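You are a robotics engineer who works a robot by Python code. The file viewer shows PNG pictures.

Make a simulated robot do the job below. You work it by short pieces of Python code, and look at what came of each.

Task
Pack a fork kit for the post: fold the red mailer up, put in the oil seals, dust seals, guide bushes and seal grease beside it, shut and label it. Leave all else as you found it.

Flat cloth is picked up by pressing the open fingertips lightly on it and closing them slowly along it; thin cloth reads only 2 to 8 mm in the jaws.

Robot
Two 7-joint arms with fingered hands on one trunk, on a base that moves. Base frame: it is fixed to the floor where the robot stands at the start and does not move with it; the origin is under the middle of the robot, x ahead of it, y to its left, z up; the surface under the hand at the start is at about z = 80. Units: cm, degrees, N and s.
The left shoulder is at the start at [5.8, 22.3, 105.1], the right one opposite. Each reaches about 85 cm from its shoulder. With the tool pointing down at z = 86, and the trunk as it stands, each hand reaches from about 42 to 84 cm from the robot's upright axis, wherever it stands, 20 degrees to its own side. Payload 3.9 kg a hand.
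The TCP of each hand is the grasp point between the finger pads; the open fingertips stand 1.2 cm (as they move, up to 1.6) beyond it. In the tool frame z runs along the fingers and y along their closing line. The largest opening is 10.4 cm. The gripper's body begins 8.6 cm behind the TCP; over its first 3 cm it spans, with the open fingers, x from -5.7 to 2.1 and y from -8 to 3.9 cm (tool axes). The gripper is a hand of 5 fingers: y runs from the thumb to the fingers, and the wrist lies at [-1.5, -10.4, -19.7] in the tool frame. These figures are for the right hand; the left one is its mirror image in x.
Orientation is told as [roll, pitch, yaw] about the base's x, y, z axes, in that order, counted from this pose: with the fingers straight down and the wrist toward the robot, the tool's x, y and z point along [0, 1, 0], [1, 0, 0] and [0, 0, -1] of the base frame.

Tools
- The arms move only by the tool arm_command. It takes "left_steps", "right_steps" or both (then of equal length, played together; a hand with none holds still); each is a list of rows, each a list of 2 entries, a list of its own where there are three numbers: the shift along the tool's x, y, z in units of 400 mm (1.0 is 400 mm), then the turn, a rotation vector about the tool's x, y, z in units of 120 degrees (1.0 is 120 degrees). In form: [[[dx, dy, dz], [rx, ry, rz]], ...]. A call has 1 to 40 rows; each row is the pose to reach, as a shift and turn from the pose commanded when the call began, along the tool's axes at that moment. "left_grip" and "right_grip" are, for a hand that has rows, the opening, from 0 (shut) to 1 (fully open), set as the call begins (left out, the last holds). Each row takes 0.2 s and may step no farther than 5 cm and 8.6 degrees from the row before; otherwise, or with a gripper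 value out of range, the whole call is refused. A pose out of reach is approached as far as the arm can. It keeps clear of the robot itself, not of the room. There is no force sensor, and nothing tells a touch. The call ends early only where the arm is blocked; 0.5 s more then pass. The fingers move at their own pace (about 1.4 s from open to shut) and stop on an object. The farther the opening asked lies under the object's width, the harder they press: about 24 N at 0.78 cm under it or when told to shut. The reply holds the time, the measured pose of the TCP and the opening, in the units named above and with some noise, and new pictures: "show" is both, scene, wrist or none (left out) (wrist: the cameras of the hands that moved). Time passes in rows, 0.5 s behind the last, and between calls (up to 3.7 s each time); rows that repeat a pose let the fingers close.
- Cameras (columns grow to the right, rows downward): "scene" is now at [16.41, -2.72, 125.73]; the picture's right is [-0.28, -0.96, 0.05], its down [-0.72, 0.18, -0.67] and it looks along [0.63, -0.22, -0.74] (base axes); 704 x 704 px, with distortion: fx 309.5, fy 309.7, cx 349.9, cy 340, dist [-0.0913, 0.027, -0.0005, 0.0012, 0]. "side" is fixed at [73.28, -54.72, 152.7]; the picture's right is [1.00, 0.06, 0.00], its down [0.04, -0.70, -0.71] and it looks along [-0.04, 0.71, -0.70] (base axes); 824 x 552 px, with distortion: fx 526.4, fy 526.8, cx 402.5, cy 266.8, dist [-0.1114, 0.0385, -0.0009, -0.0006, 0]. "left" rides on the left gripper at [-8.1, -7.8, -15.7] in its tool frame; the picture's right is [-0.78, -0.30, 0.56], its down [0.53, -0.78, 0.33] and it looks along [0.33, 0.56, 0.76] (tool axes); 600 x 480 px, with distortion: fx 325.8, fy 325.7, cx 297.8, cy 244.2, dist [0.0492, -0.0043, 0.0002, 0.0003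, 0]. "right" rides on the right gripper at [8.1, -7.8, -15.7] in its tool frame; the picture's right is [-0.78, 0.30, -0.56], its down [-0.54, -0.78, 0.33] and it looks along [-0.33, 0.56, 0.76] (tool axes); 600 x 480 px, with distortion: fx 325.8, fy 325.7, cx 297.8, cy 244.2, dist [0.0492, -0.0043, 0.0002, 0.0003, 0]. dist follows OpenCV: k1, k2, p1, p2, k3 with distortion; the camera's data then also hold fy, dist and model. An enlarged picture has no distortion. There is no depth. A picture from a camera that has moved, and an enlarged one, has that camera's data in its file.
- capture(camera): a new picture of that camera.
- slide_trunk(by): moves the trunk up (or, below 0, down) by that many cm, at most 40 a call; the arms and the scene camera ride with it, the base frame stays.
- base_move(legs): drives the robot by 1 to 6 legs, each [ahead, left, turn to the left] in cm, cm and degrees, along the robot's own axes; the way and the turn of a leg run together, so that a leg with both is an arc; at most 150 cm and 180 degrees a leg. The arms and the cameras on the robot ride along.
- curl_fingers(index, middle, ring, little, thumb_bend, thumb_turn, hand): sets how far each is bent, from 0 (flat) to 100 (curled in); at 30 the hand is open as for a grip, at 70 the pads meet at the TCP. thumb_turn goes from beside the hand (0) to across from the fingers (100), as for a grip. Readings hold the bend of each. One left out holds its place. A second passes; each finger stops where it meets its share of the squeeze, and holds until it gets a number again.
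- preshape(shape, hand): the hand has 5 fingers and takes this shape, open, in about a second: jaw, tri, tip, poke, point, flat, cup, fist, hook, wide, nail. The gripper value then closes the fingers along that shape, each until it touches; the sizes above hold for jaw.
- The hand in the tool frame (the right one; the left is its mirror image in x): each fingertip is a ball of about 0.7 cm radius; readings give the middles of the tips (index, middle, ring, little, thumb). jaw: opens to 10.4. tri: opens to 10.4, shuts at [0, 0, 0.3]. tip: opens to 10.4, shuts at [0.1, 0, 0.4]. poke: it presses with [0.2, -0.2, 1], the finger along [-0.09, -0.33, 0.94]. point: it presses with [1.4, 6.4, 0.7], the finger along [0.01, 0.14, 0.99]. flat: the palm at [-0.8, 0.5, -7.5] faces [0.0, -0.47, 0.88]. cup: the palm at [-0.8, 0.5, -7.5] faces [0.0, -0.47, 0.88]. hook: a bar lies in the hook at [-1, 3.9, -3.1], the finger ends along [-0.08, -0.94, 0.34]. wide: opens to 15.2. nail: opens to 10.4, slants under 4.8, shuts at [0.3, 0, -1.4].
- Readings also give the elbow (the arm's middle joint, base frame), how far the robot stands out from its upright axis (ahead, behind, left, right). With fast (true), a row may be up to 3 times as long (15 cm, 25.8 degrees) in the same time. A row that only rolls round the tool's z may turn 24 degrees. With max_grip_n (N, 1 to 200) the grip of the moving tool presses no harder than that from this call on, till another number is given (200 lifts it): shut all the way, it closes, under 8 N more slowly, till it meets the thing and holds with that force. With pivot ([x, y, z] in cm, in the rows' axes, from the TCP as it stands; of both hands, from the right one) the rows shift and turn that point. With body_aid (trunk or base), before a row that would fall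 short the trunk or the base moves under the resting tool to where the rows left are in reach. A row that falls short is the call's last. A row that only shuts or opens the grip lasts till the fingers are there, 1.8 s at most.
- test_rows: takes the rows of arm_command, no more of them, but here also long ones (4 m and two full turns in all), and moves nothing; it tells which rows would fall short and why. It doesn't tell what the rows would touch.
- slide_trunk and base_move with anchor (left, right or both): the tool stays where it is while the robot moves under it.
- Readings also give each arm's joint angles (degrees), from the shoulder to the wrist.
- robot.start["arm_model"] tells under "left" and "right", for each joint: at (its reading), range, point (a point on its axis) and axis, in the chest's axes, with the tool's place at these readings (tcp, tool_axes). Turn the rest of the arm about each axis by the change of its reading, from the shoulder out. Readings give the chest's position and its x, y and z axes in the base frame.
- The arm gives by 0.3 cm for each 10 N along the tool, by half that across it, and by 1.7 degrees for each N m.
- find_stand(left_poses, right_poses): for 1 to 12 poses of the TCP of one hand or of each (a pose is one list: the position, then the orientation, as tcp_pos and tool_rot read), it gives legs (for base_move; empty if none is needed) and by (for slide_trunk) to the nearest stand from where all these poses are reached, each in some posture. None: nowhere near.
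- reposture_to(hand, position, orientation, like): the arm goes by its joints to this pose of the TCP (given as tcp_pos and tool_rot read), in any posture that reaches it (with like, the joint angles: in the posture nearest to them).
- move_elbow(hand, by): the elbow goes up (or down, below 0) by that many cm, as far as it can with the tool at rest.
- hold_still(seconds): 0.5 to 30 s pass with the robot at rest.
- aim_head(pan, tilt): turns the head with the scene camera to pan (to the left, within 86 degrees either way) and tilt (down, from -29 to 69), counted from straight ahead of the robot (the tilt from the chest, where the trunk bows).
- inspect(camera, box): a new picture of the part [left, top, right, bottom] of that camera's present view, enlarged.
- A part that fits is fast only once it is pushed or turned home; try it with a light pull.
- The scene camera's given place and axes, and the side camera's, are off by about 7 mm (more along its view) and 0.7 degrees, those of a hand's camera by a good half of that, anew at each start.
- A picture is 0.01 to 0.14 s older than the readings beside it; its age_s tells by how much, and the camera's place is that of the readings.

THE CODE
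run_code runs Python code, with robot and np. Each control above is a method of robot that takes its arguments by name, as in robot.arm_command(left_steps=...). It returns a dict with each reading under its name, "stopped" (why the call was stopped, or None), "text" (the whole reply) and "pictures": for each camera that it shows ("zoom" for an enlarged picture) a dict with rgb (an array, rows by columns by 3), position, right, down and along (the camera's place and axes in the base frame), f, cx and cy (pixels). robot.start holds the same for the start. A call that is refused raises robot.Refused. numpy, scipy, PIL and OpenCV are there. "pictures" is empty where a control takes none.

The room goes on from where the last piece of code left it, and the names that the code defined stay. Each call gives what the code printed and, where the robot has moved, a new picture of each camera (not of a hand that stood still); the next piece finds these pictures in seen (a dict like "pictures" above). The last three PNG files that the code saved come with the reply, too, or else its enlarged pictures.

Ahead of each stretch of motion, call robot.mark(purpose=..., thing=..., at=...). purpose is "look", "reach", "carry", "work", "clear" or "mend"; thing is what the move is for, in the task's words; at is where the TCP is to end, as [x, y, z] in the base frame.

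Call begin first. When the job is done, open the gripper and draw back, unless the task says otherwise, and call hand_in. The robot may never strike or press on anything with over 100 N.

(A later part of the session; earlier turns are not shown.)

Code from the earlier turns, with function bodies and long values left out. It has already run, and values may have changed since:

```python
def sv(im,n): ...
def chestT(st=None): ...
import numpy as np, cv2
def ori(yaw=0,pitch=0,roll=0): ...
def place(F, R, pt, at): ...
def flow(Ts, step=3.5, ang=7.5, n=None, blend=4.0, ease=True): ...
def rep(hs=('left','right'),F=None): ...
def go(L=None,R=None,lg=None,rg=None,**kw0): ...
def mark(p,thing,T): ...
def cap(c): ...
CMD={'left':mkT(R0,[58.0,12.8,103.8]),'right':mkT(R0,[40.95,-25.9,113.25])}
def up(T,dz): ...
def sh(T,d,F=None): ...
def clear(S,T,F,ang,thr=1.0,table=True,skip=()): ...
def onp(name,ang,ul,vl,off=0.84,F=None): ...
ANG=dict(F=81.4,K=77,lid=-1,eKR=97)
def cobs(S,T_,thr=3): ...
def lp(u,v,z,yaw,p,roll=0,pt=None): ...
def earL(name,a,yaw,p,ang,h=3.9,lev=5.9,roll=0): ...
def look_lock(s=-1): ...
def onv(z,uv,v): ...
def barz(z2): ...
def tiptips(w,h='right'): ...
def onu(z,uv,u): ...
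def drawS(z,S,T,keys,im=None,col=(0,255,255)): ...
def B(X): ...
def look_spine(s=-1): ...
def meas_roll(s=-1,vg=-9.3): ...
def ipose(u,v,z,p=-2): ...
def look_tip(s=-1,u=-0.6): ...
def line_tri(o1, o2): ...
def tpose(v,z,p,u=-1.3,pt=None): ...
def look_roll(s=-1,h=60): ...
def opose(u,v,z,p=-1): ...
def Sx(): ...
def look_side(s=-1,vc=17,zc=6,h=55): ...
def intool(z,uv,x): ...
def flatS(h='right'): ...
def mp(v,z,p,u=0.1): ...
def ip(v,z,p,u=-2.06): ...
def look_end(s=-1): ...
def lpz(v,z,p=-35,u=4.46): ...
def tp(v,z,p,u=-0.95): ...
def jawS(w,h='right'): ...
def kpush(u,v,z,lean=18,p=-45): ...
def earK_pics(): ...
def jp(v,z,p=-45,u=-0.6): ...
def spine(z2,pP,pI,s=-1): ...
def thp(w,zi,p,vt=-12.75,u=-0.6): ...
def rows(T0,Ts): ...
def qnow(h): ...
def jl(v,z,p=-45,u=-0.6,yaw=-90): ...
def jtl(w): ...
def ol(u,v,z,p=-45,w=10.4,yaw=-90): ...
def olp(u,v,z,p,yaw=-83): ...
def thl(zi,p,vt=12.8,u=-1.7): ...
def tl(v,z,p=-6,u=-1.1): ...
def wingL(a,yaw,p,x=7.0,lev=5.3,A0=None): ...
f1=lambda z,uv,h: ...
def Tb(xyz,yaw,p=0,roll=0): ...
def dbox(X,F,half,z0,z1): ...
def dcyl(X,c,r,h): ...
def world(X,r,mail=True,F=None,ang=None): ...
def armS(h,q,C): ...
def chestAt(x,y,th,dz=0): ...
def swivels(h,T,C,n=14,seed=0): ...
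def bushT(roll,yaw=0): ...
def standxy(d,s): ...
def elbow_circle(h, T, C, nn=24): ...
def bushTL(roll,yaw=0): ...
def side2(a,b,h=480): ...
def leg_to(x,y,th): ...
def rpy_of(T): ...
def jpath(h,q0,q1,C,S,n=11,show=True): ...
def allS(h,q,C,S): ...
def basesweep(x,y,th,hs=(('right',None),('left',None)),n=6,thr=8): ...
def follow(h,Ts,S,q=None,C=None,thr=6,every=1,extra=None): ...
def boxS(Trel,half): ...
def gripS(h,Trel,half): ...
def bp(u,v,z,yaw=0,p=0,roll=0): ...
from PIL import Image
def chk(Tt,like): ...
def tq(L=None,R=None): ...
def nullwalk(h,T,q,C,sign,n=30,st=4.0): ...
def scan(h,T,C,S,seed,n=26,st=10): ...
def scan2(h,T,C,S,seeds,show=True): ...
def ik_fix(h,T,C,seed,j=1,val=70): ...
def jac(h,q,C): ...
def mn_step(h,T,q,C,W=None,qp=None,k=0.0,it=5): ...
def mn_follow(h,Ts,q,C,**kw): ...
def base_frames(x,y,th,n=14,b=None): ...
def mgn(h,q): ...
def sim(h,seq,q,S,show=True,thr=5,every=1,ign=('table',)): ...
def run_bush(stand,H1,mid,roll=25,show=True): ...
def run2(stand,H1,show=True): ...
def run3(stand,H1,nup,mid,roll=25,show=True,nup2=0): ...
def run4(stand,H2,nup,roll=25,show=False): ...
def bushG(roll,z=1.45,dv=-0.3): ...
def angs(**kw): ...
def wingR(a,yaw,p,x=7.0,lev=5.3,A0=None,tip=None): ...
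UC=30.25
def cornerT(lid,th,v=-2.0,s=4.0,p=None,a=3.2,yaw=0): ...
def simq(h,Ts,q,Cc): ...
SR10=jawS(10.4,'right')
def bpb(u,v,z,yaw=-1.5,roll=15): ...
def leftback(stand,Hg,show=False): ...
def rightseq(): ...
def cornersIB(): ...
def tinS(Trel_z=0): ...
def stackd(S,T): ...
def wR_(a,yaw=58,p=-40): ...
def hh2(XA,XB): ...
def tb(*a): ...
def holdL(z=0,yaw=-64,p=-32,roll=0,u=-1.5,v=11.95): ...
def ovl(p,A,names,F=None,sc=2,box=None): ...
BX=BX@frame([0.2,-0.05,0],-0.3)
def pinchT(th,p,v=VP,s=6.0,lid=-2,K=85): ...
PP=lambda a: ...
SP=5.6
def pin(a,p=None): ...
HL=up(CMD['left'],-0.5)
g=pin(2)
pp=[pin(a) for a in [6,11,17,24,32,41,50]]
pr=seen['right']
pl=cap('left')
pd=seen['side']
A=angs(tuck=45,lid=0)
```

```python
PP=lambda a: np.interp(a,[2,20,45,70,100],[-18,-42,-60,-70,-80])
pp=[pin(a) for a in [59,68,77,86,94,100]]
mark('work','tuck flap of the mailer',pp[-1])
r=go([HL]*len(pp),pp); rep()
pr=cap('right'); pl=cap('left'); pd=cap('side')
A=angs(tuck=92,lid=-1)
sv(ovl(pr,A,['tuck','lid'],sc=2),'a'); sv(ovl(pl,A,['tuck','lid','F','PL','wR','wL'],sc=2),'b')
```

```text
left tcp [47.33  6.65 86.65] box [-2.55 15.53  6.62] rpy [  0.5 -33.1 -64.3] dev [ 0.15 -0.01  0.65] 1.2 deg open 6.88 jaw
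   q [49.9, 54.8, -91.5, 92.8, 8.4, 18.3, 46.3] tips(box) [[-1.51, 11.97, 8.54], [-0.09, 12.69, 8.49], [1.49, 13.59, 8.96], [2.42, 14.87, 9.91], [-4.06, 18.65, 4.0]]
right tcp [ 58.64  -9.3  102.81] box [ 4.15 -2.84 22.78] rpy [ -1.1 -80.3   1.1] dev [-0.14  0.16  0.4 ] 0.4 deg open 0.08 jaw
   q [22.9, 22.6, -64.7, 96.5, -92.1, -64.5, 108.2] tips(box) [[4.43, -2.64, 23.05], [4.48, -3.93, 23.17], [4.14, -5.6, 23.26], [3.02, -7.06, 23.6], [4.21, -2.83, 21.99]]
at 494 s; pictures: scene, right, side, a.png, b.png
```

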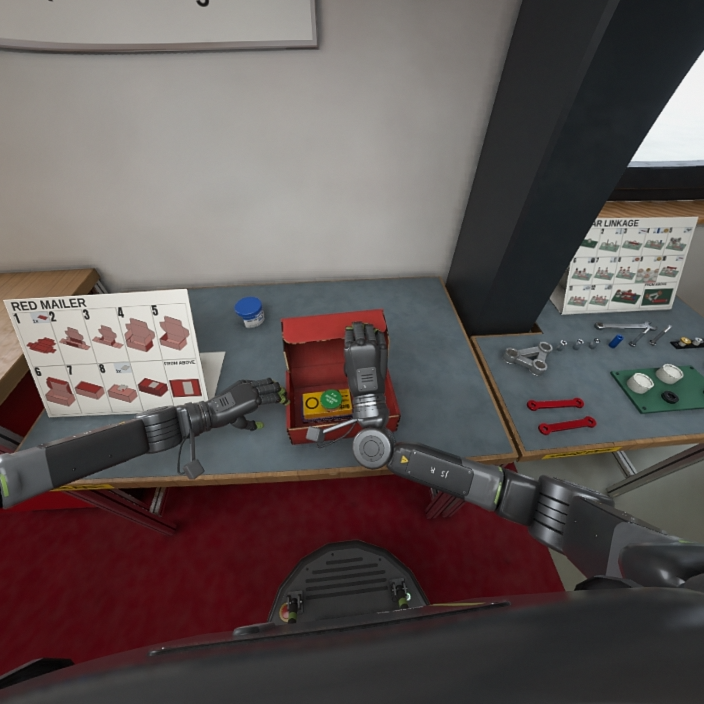

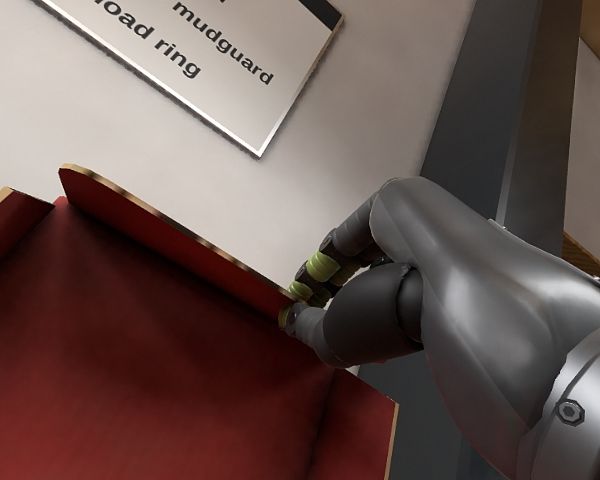

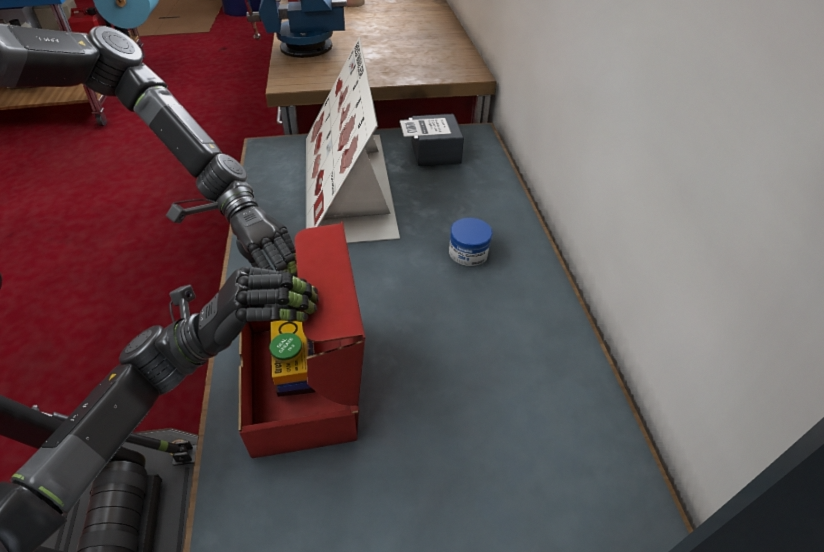

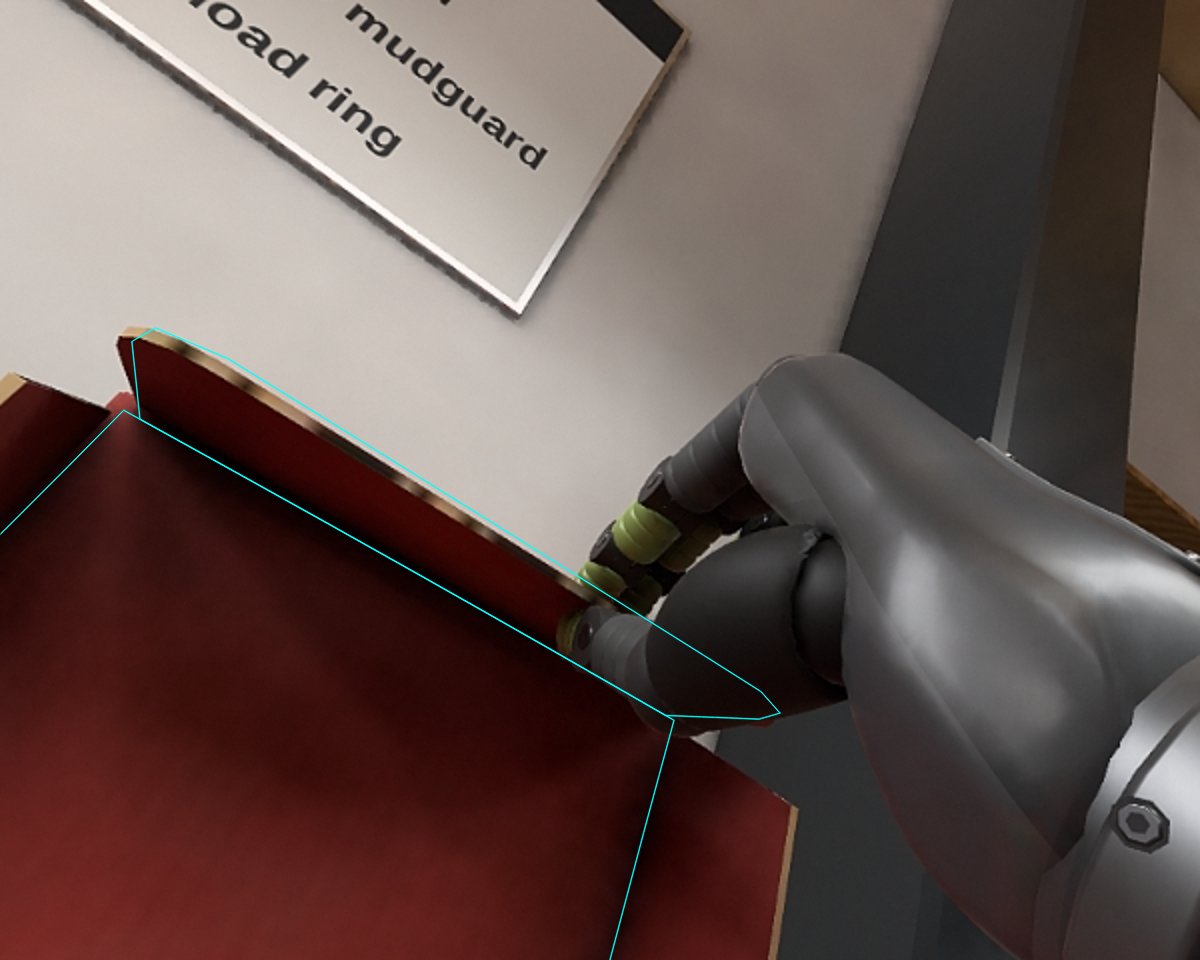

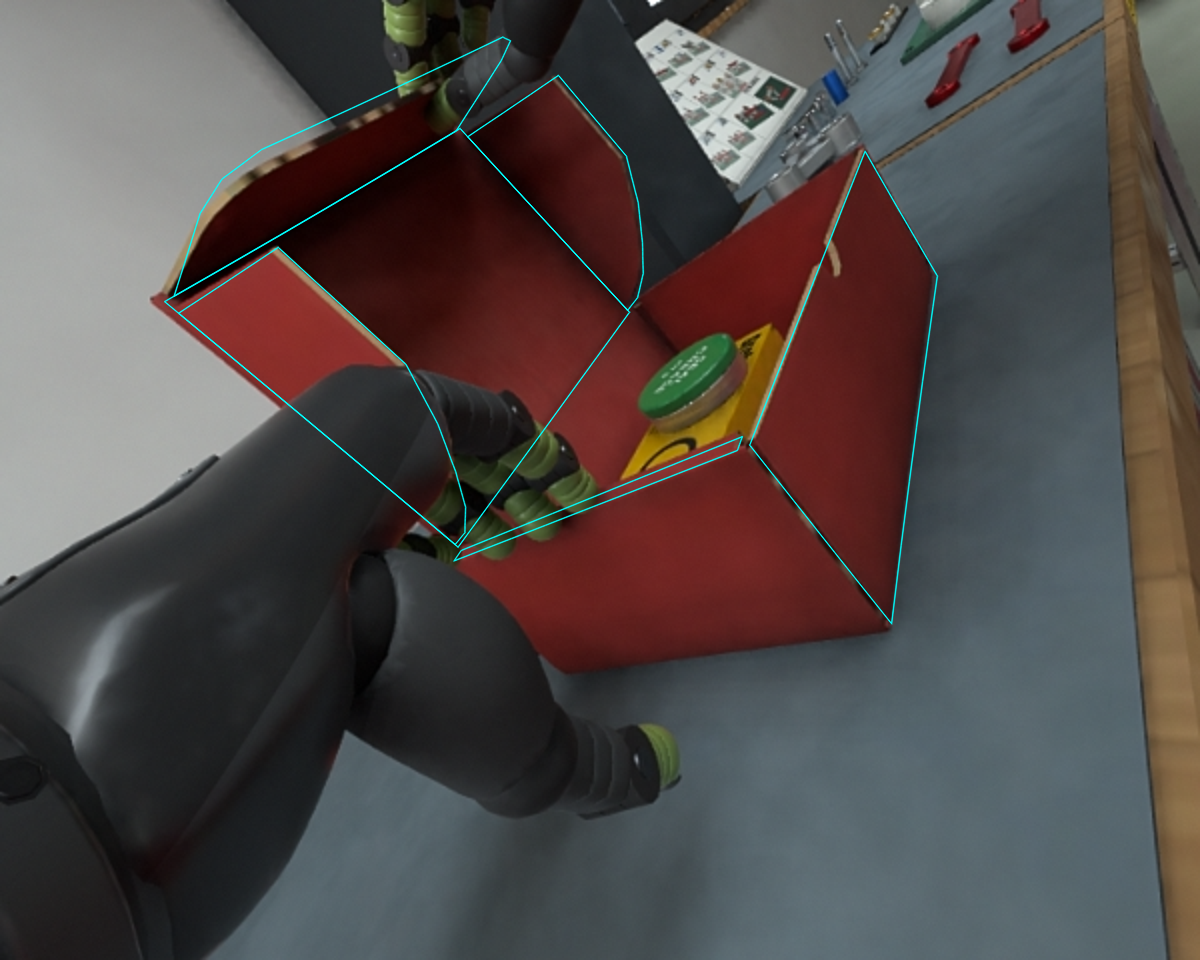

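```python
C=chestT()
VF=-2.2
TI10=np.array([0.59,5.69,0.32])
def st(phi,th,K=90): return angs(K=K,lid=phi+90-K,tuck=th,wR=90.5,wL=91)
def fingT(phi,a,p,K=90,off=0.78,tip=TI10,v=VF):
    X=onp('lid',st(phi,65,K),UC-a,v,off)
    return place(BX,ori(0,p),tip,X)
def tipT(u,z,p,tip=TI10,v=VF): return place(BX,ori(0,p),tip,[u,v,z])
c0=CMD['right']
ph=[c0,up(c0,0.4),up(c0,0.8)]+flow([up(c0,0.8),tipT(8.6,28.0,-52),tipT(12.0,25.0,-22),fingT(-6,2.0,0,85,off=1.4)],step=3.5,ang=8.2,blend=2)
q=qnow('right')
q,m,w=sim('right',[(T,C) for T in ph],q,SR10,True,thr=0,ign=('table','mailer'))
for T in ph[3:]:
    print([clear(SR10,T,BX,st(-6,th,85),thr=0.8) for th in (58,70)])
Kof=lambda phi: np.interp(phi,[-6,12],[85,90])
pcl=[fingT(phi,np.interp(phi,[-6,53],[2.0,2.6]),0,Kof(phi)) for phi in (-4,3,12,22,32,41,48,53)]
q,m,w=sim('right',[(T,C) for T in pcl],q,SR10,True,thr=0,ign=('table','mailer'))
for phi,T in zip((-4,3,12,22,32,41,48,53),pcl):
    print(phi,[clear(SR10,T,BX,st(phi,th,Kof(phi)),thr=0.8) for th in (58,70)])
print(tq(None,ph+pcl))
```

```text
[ 59.  -9. 102.] [ 23.  23. -65.  96. -92. -64. 109.] 0.0 elb [ 29. -45.  99.] {}
[ 59.  -9. 103.] [ 23.  23. -64.  97. -91. -64. 108.] 0.0 elb [ 30. -45.  99.] {}
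[ 59.  -9. 103.] [ 23.  23. -64.  98. -91. -64. 107.] 0.0 elb [ 30. -45.  99.] {}
[ 59.  -9. 103.] [ 23.  23. -62. 101. -84. -61. 101.] 0.0 elb [ 29. -45.  99.] {}
[ 59.  -9. 103.] [ 22.  23. -59. 107. -71. -59.  89.] 0.0 elb [ 29. -45.  99.] {}
[ 59.  -9. 104.] [ 23.  22. -56. 111. -57. -59.  77.] 0.0 elb [ 29. -45.  99.] {}
[ 59.  -9. 104.] [ 25.  21. -54. 114. -43. -63.  67.] 0.0 elb [ 31. -44.  99.] {}
[ 60.  -9. 104.] [ 28.  20. -52. 115. -31. -68.  60.] 0.0 elb [ 32. -43. 100.] {}
[ 60.  -9. 103.] [ 32.  18. -50. 115. -20. -74.  54.] 0.0 elb [ 34. -42. 101.] {}
[ 61.  -9. 103.] [ 35.  17. -48. 112. -10. -80.  50.] 0.0 elb [ 35. -41. 102.] {}
[ 61.  -9. 103.] [ 39.  15. -45. 109.  -1. -86.  46.] 0.0 elb [ 37. -39. 103.] {}
[ 61.  -9. 102.] [ 41.  13. -43. 106.   5. -91.  44.] 0.0 elb [ 37. -38. 104.] {}
[ 60.  -9. 101.] [ 43.  11. -41. 101.  11. -95.  42.] 0.0 elb [ 38. -37. 105.] {}
[ 60.  -9. 101.] [ 44.  10. -41.  99.  14. -97.  41.] 0.0 elb [ 39. -36. 105.] {}
[{}, {}]
[{}, {}]
[{}, {}]
[{}, {}]
[{}, {}]
[{}, {}]
[{}, {}]
[{}, {}]
[{}, {}]
[{'f0:lid': 0.1, 'f0:tuck': 0.1, 'kn:lid': 0.2, 'kn:tuck': 0.2}, {'f0:lid': 0.1, 'f0:tuck': 0.1, 'kn:lid': 0.2, 'kn:tuck': 0.2}]
[{'f0:lid': -0.2, 'f0:tuck': -0.2, 'f3:lid': 0.4, 'f3:tuck': 0.4, 'kn:lid': 0.2, 'kn:tuck': 0.2}, {'f0:lid': -0.2, 'f0:tuck': -0.2, 'f3:lid': 0.4, 'f3:tuck': 0.4, 'thumb:tuck': 0.8, 'kn:lid': 0.2, 'kn:tuck': 0.2}]
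[ 59.  -9. 101.] [ 43.  11. -41. 102.  13. -99.  41.] 0.0 elb [ 38. -37. 105.] {}
[ 57. -10. 101.] [  42.   11.  -41.  106.   13. -101.   42.] 0.0 elb [ 38. -37. 104.] {}
[ 55. -10. 101.] [  39.   12.  -42.  111.   12. -104.   44.] 0.0 elb [ 37. -38. 103.] {}
[ 53. -11. 100.] [  37.   13.  -43.  115.   11. -105.   45.] 0.0 elb [ 36. -39. 102.] {}
[ 51. -11.  99.] [  34.   14.  -44.  119.    9. -106.   47.] 0.0 elb [ 35. -39. 102.] {}
[ 49. -12.  98.] [  32.   15.  -45.  121.    8. -106.   48.] 0.0 elb [ 34. -40. 101.] {}
[ 48. -12.  97.] [  30.   16.  -47.  122.    7. -105.   49.] 0.0 elb [ 33. -41. 100.] {}
[ 48. -12.  96.] [  28.   16.  -47.  123.    6. -104.   49.] 0.0 elb [ 32. -41. 100.] {}
-4 [{'f0:lid': -0.6, 'f0:tuck': -0.6, 'f1:lid': 0.3, 'f1:tuck': 0.7, 'f2:lid': 0.4, 'f2:tuck': 0.4, 'f3:lid': -0.0, 'f3:tuck': -0.0, 'kn:lid': -0.4, 'kn:tuck': -0.3}, {'f0:lid': -0.6, 'f0:tuck': -0.6, 'f1:lid': 0.3, 'f1:tuck': 0.7, 'f2:lid': 0.4, 'f2:tuck': 0.4, 'f3:lid': -0.0, 'f3:tuck': -0.0, 'kn:lid': -0.4, 'kn:tuck': -0.3}]
3 [{'f0:lid': -0.4, 'f0:tuck': -0.4, 'f1:lid': 0.3, 'f2:lid': 0.4, 'f2:tuck': 0.7, 'f3:lid': 0.2, 'f3:tuck': 0.2, 'kn:lid': -0.2, 'kn:tuck': -0.1}, {'f0:lid': -0.4, 'f0:tuck': -0.4, 'f1:lid': 0.3, 'f2:lid': 0.4, 'f2:tuck': 0.7, 'f3:lid': 0.2, 'f3:tuck': 0.2, 'kn:lid': -0.2, 'kn:tuck': -0.1}]
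12 [{'f0:lid': -0.1, 'f0:tuck': -0.1, 'f1:lid': 0.3, 'f2:lid': 0.4, 'f3:lid': 0.5, 'f3:tuck': 0.5, 'thumb:tuck': 0.8, 'kn:lid': 0.0, 'kn:tuck': 0.2}, {'f0:lid': -0.1, 'f0:tuck': -0.1, 'f1:lid': 0.3, 'f2:lid': 0.4, 'f3:lid': 0.5, 'f3:tuck': 0.5, 'kn:lid': 0.0, 'kn:tuck': 0.2}]
22 [{'f0:lid': 0.3, 'f0:tuck': 0.3, 'f1:lid': 0.2, 'f2:lid': 0.5, 'thumb:tuck': 0.7, 'kn:lid': 0.3, 'kn:tuck': 0.5}, {'f0:lid': 0.3, 'f0:tuck': 0.3, 'f1:lid': 0.2, 'f2:lid': 0.5, 'kn:lid': 0.3, 'kn:tuck': 0.5}]
32 [{'f0:lid': 0.2, 'f0:tuck': 0.7, 'f1:lid': 0.2, 'f2:lid': 0.5, 'kn:lid': 0.5, 'kn:tuck': 0.8}, {'f0:lid': 0.2, 'f0:tuck': 0.7, 'f1:lid': 0.2, 'f2:lid': 0.5, 'kn:lid': 0.5, 'kn:tuck': 0.8}]
41 [{'f0:lid': 0.2, 'f1:lid': 0.2, 'f2:lid': 0.5, 'kn:lid': 0.7}, {'f0:lid': 0.2, 'f1:lid': 0.2, 'f2:lid': 0.5, 'kn:lid': 0.7}]
48 [{'f0:lid': 0.2, 'f1:lid': 0.2, 'f2:lid': 0.5}, {'f0:lid': 0.2, 'f1:lid': 0.2, 'f2:lid': 0.5}]
53 [{'f0:lid': 0.2, 'f1:lid': 0.1, 'f2:lid': 0.5}, {'f0:lid': 0.2, 'f1:lid': 0.1, 'f2:lid': 0.5}]
every row is in reach
at 494 s; pictures: scene, side
```

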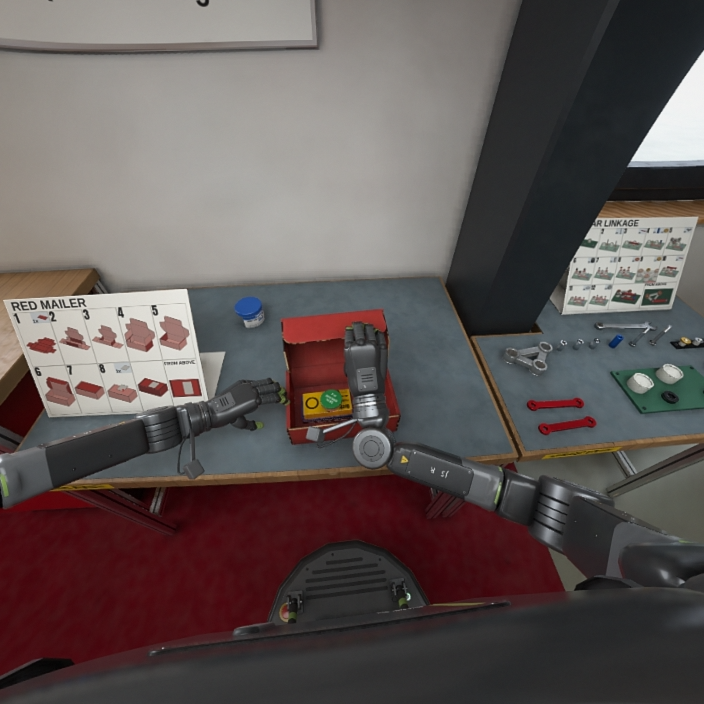

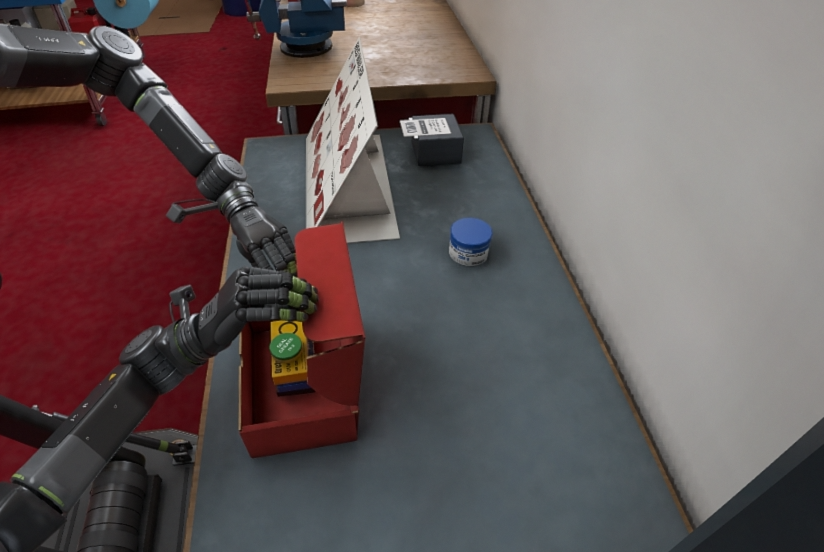

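```python
mark('reach','lid of the mailer',ph[-1])
r=go([HL]*len(ph),ph,rg=1.0); rep()
pr=cap('right'); pl=cap('left'); pd=cap('side')
A=st(-6,65,85)
sv(ovl(pl,A,['tuck','lid','F','PL','wR','wL'],sc=2),'b')
```

```text
left tcp [47.24  6.58 86.4 ] box [-2.65 15.48  6.37] rpy [  0.4 -33.  -64.3] dev [ 0.05 -0.05  0.4 ] 1.1 deg open 6.88 jaw
   q [49.9, 54.8, -91.6, 92.8, 8.4, 18.5, 46.4] tips(box) [[-1.63, 11.97, 8.4], [-0.18, 12.77, 8.37], [1.39, 13.54, 8.7], [2.32, 14.82, 9.65], [-4.17, 18.61, 3.75]]
right tcp [ 59.87  -8.78 100.68] box [ 5.47 -2.66 20.65] rpy [-0.1  0.1 -0. ] dev [-0.06  0.13 -0.1 ] 0.1 deg open 9.84 jaw
   q [46.4, 12.6, -44.8, 99.4, 16.3, -96.2, 44.5] tips(box) [[11.34, -2.05, 20.41], [11.46, -3.76, 20.31], [11.53, -5.46, 20.79], [11.17, -6.95, 22.59], [-0.43, -2.65, 20.47]]
at 499 s; pictures: scene, right, side, b.png
```

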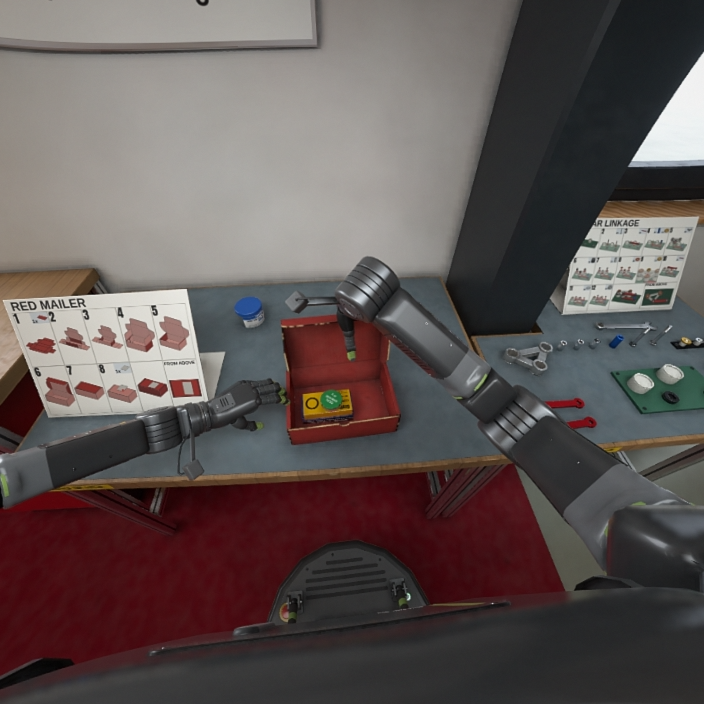

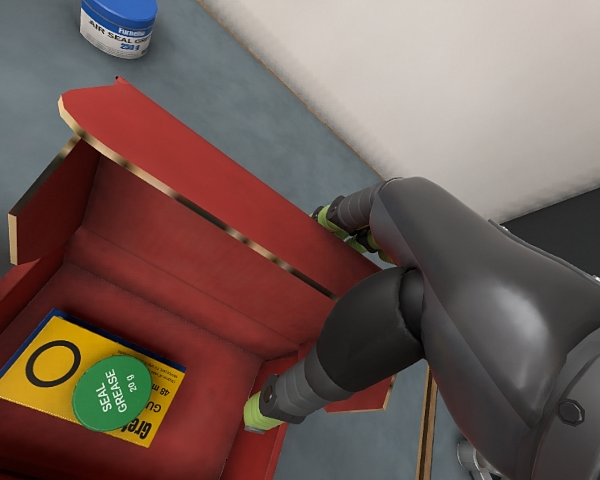

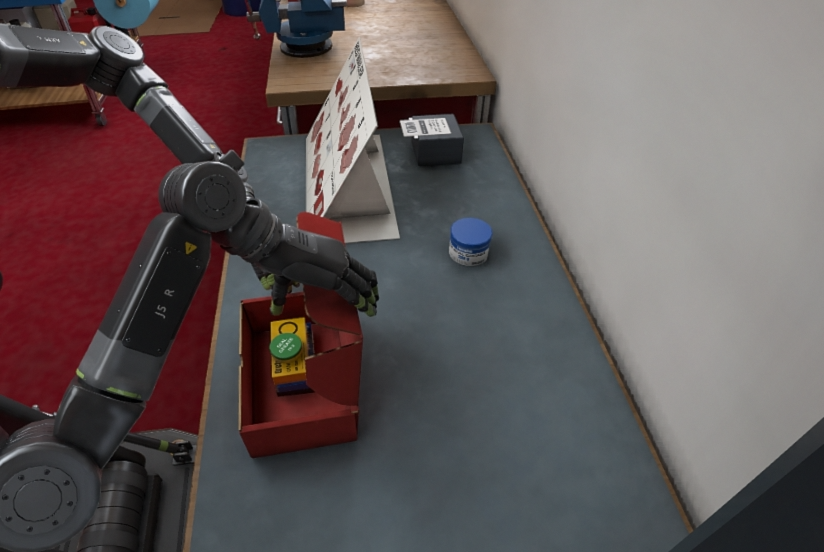

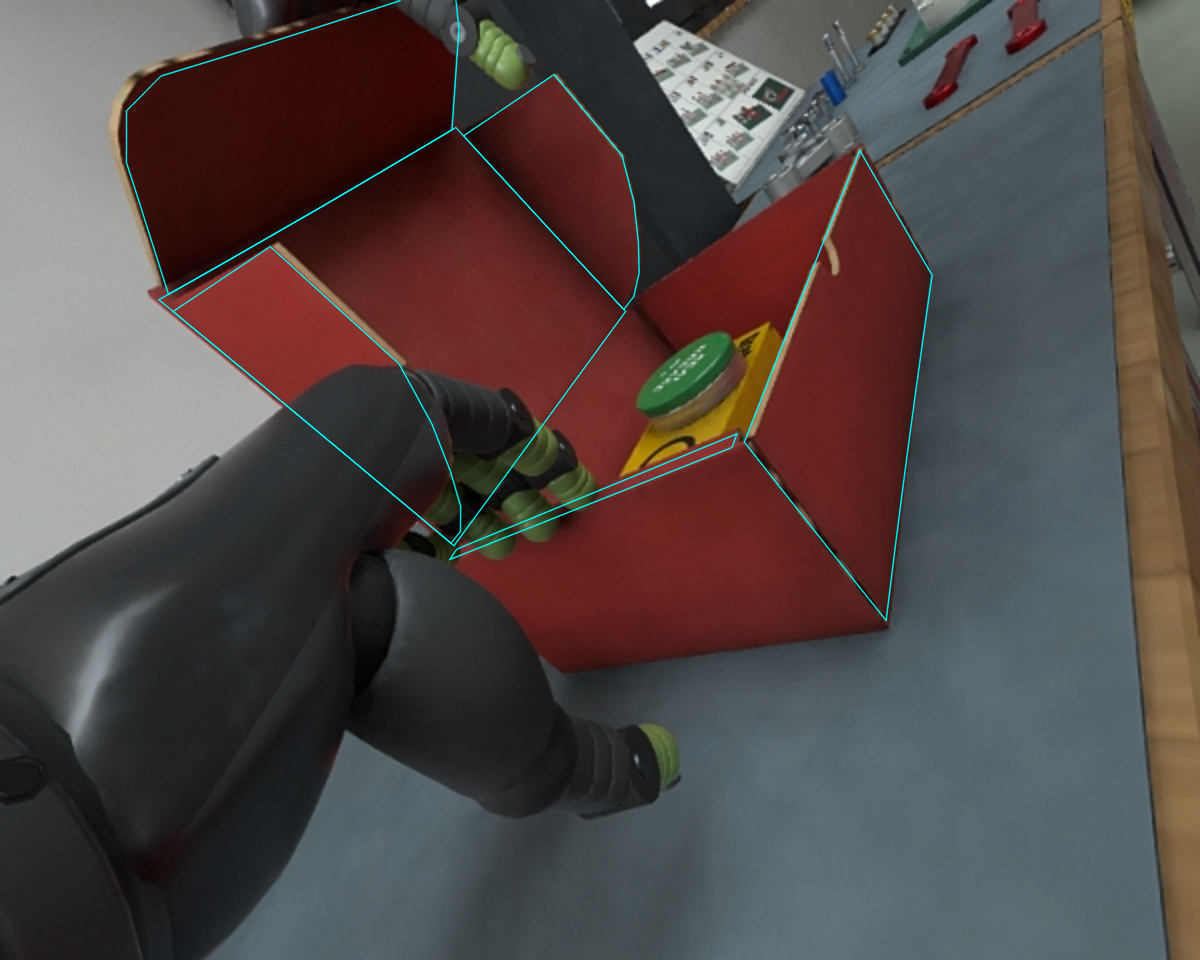

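```python
pcl=[fingT(phi,np.interp(phi,[-6,53],[2.0,2.6]),0,Kof(phi)) for phi in (-3,5,14,23,31)]
mark('work','lid of the mailer',fingT(90,3.5,-20))
r=go([HL]*len(pcl),pcl); rep()
pr=cap('right'); pl=cap('left'); pd=cap('side')
A=st(31,63,90)
sv(ovl(pl,A,['tuck','lid','F','PL','wR','wL'],sc=2),'b')
```

```text
left tcp [47.24  6.6  86.43] box [-2.65 15.5   6.4 ] rpy [  0.4 -33.  -64.3] dev [ 0.05 -0.03  0.43] 1.1 deg open 6.9 jaw
   q [49.9, 54.8, -91.6, 92.7, 8.4, 18.4, 46.4] tips(box) [[-1.55, 11.78, 8.34], [-0.13, 12.74, 8.3], [1.4, 13.55, 8.73], [2.34, 14.75, 9.73], [-4.16, 18.63, 3.78]]
right tcp [ 51.22 -11.25  99.44] box [-3.52 -2.76 19.41] rpy [ 0.  -0.2 -0.1] dev [0.1  0.03 0.08] 0.2 deg open 9.64 jaw
   q [36.9, 16.4, -47.4, 118.3, 11.9, -104.8, 50.5] tips(box) [[2.37, -2.14, 19.18], [2.51, -3.97, 19.04], [2.39, -5.46, 19.39], [2.16, -7.06, 21.37], [-9.42, -2.73, 19.2]]
at 500 s; pictures: scene, right, side, b.png
```

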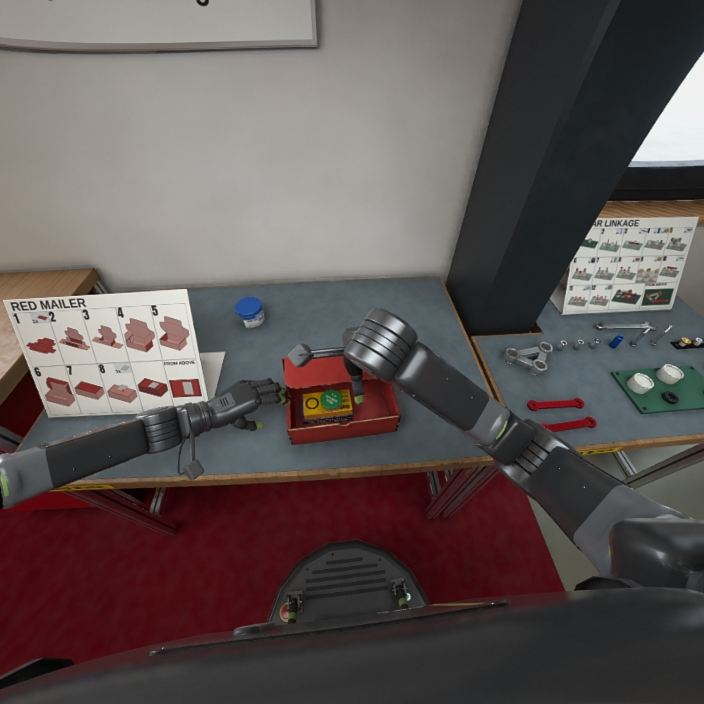

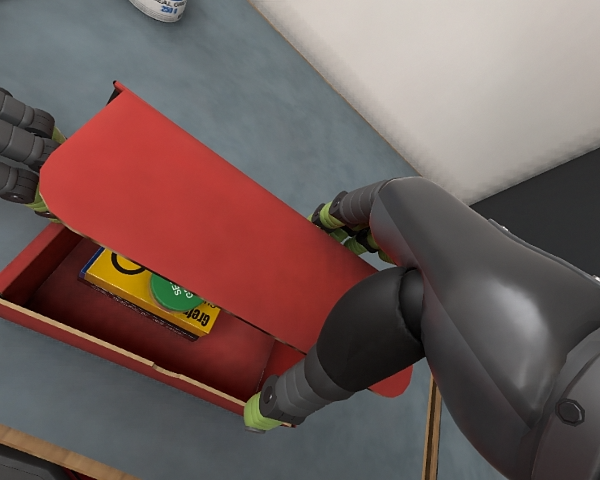

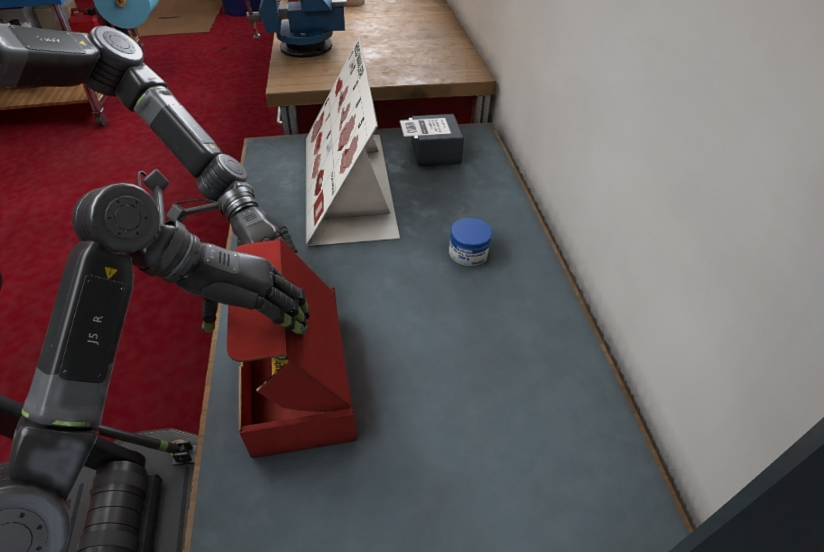

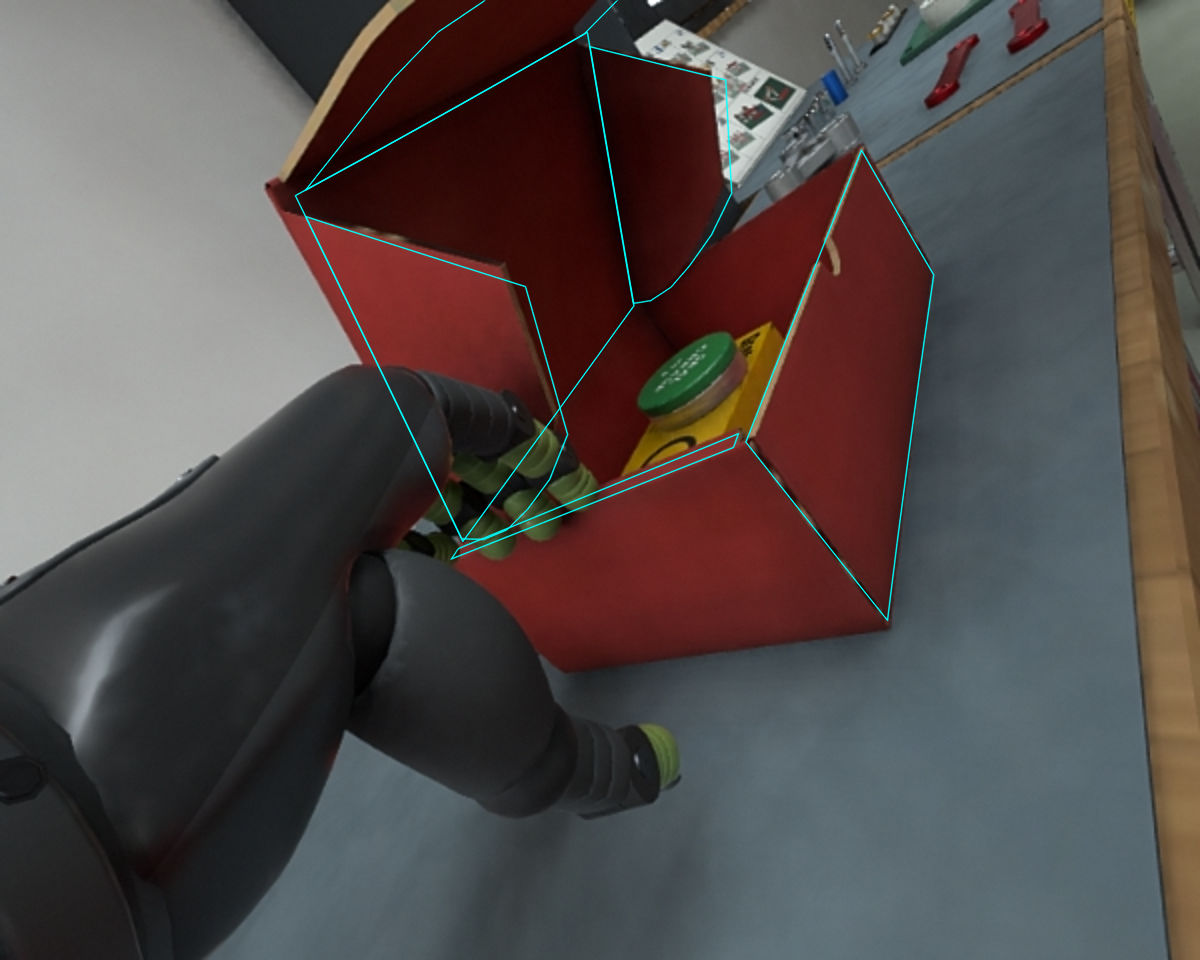

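```python
pcl=[fingT(phi,np.interp(phi,[-6,53],[2.0,2.6]),0,90) for phi in (39,46,51,54)]
r=go([HL]*len(pcl),pcl); rep()
pr=cap('right'); pl=cap('left'); pd=cap('side')
A=st(52,63,89)
sv(ovl(pl,A,['tuck','lid','F','PL','wR','wL'],sc=2),'a'); sv(ovl(pr,A,['tuck','lid','F'],sc=2),'b'); sv(ovl(pd,A,['tuck','lid','F','SR','wR','K'],sc=4,box=(200,250,400,470)),'c')
```

```text
left tcp [47.15  6.6  86.71] box [-2.74 15.53  6.68] rpy [  0.3 -32.8 -64.4] dev [-0.03 -0.01  0.71] 0.9 deg open 6.94 jaw
   q [50.4, 54.9, -92.0, 93.1, 8.3, 18.1, 46.7] tips(box) [[-1.69, 12.01, 8.49], [-0.09, 12.65, 8.57], [1.31, 13.56, 8.99], [2.26, 14.75, 9.99], [-4.25, 18.67, 4.08]]
right tcp [ 47.6  -12.18  96.29] box [-7.26 -2.71 16.26] rpy [-0.1  0.  -0. ] dev [0.08 0.08 0.14] 0.1 deg open 9.87 jaw
   q [31.2, 19.5, -51.4, 123.6, 8.1, -103.5, 54.3] tips(box) [[-1.25, -2.16, 16.08], [-1.23, -3.9, 15.87], [-1.35, -5.4, 16.22], [-1.57, -6.99, 18.21], [-13.16, -2.69, 16.07]]
at 504 s; pictures: scene, right, side, a.png, b.png, c.png
```

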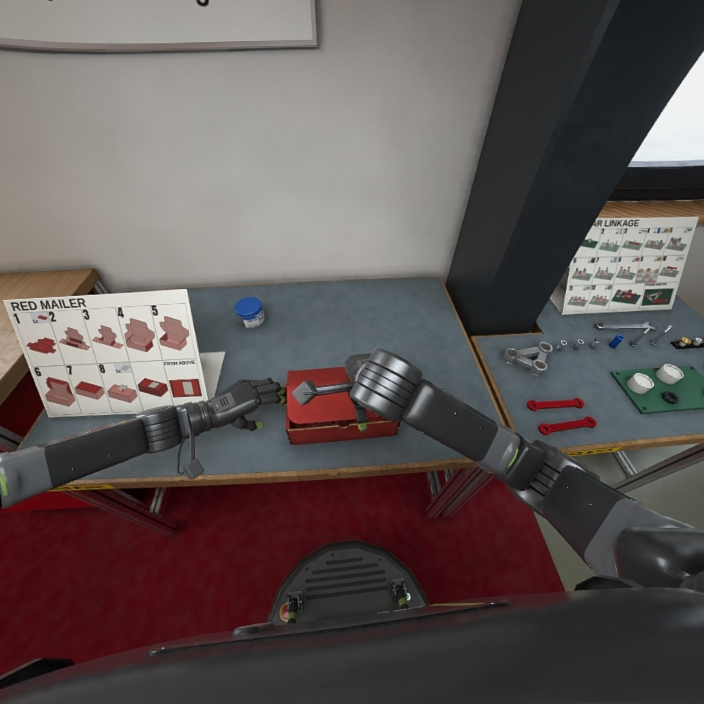

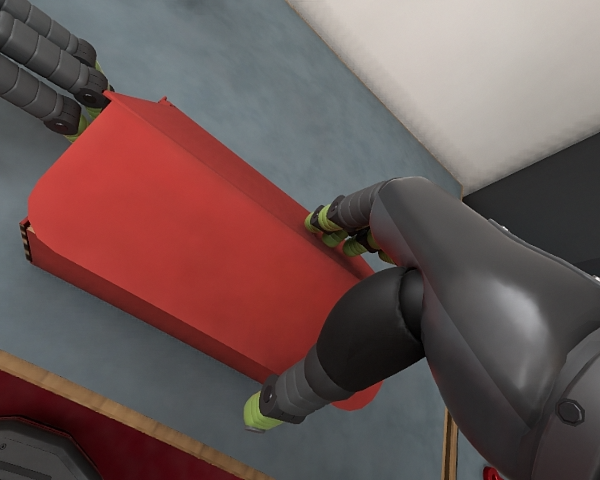

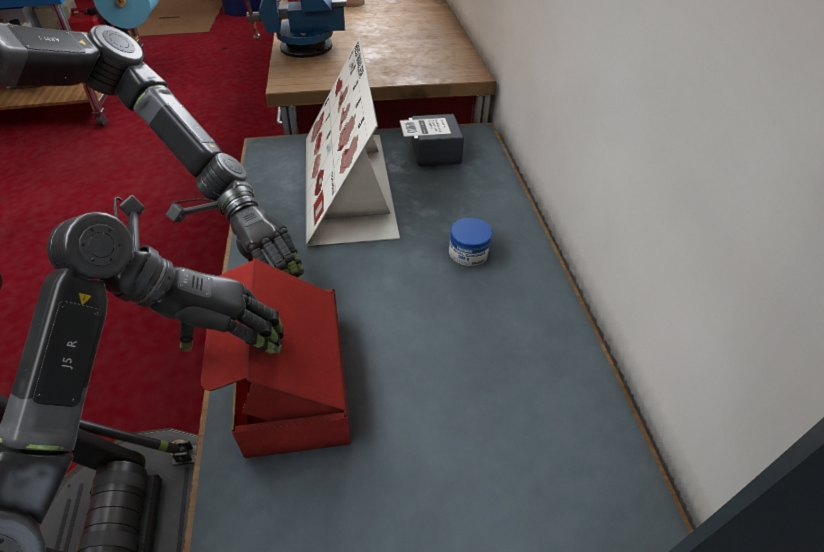

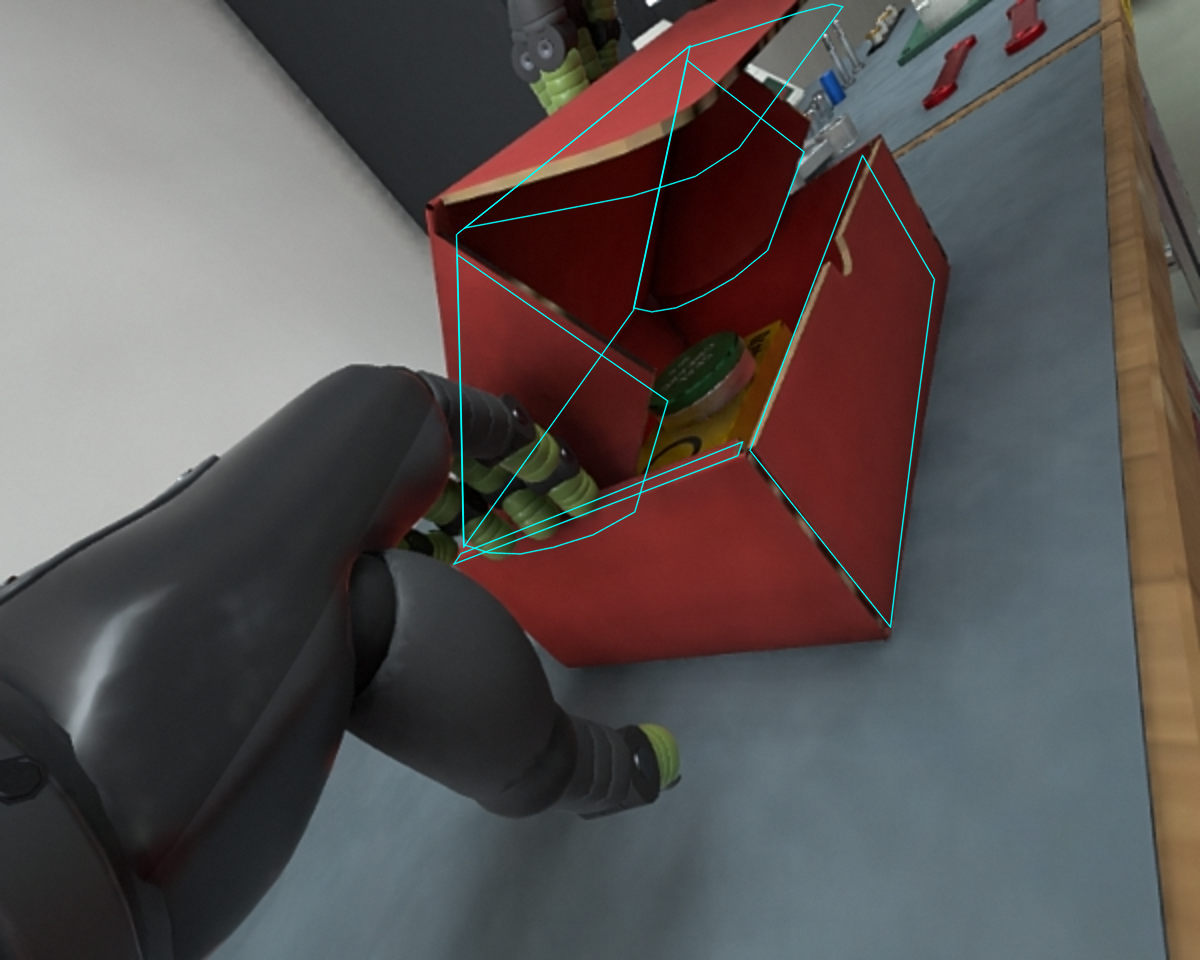

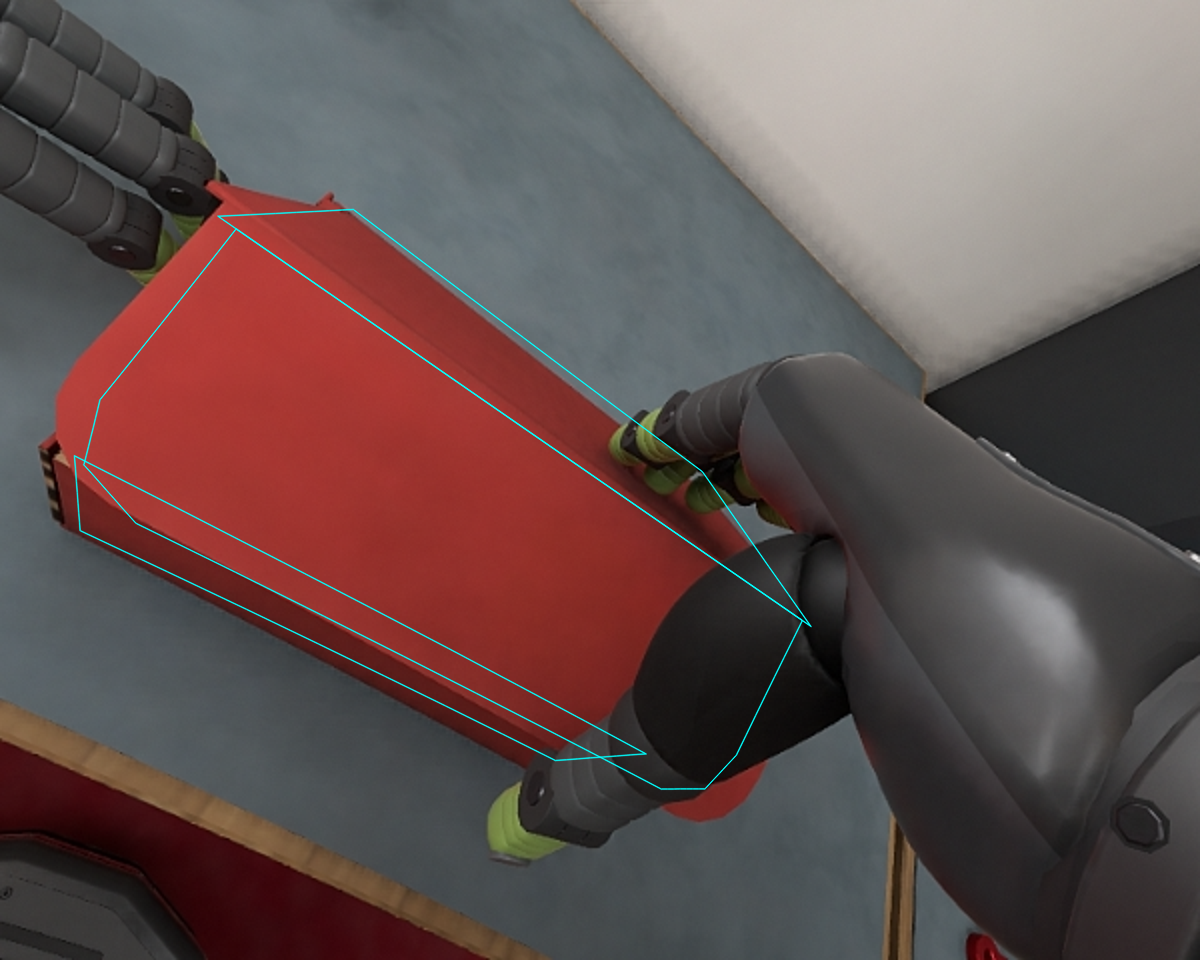

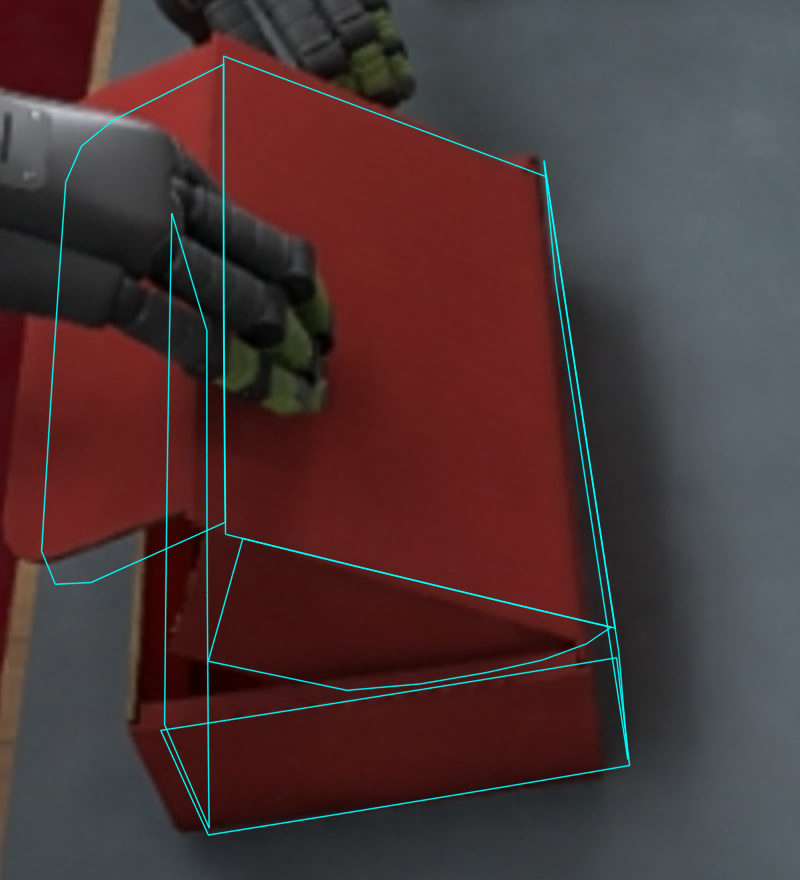

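```python
def crop(p,box,sc):
    im=p['rgb'][box[1]:box[3],box[0]:box[2]]
    im=np.array(Image.fromarray(im).resize((im.shape[1]*sc,im.shape[0]*sc),Image.BICUBIC)).astype(float)
    return (255*(im/255)**0.7).astype(np.uint8)
sv(crop(pl,(190,0,490,340),4),'a'); sv(crop(pr,(0,70,200,290),5),'b')
```

```text
at 504 s; pictures: a.png, b.png
```

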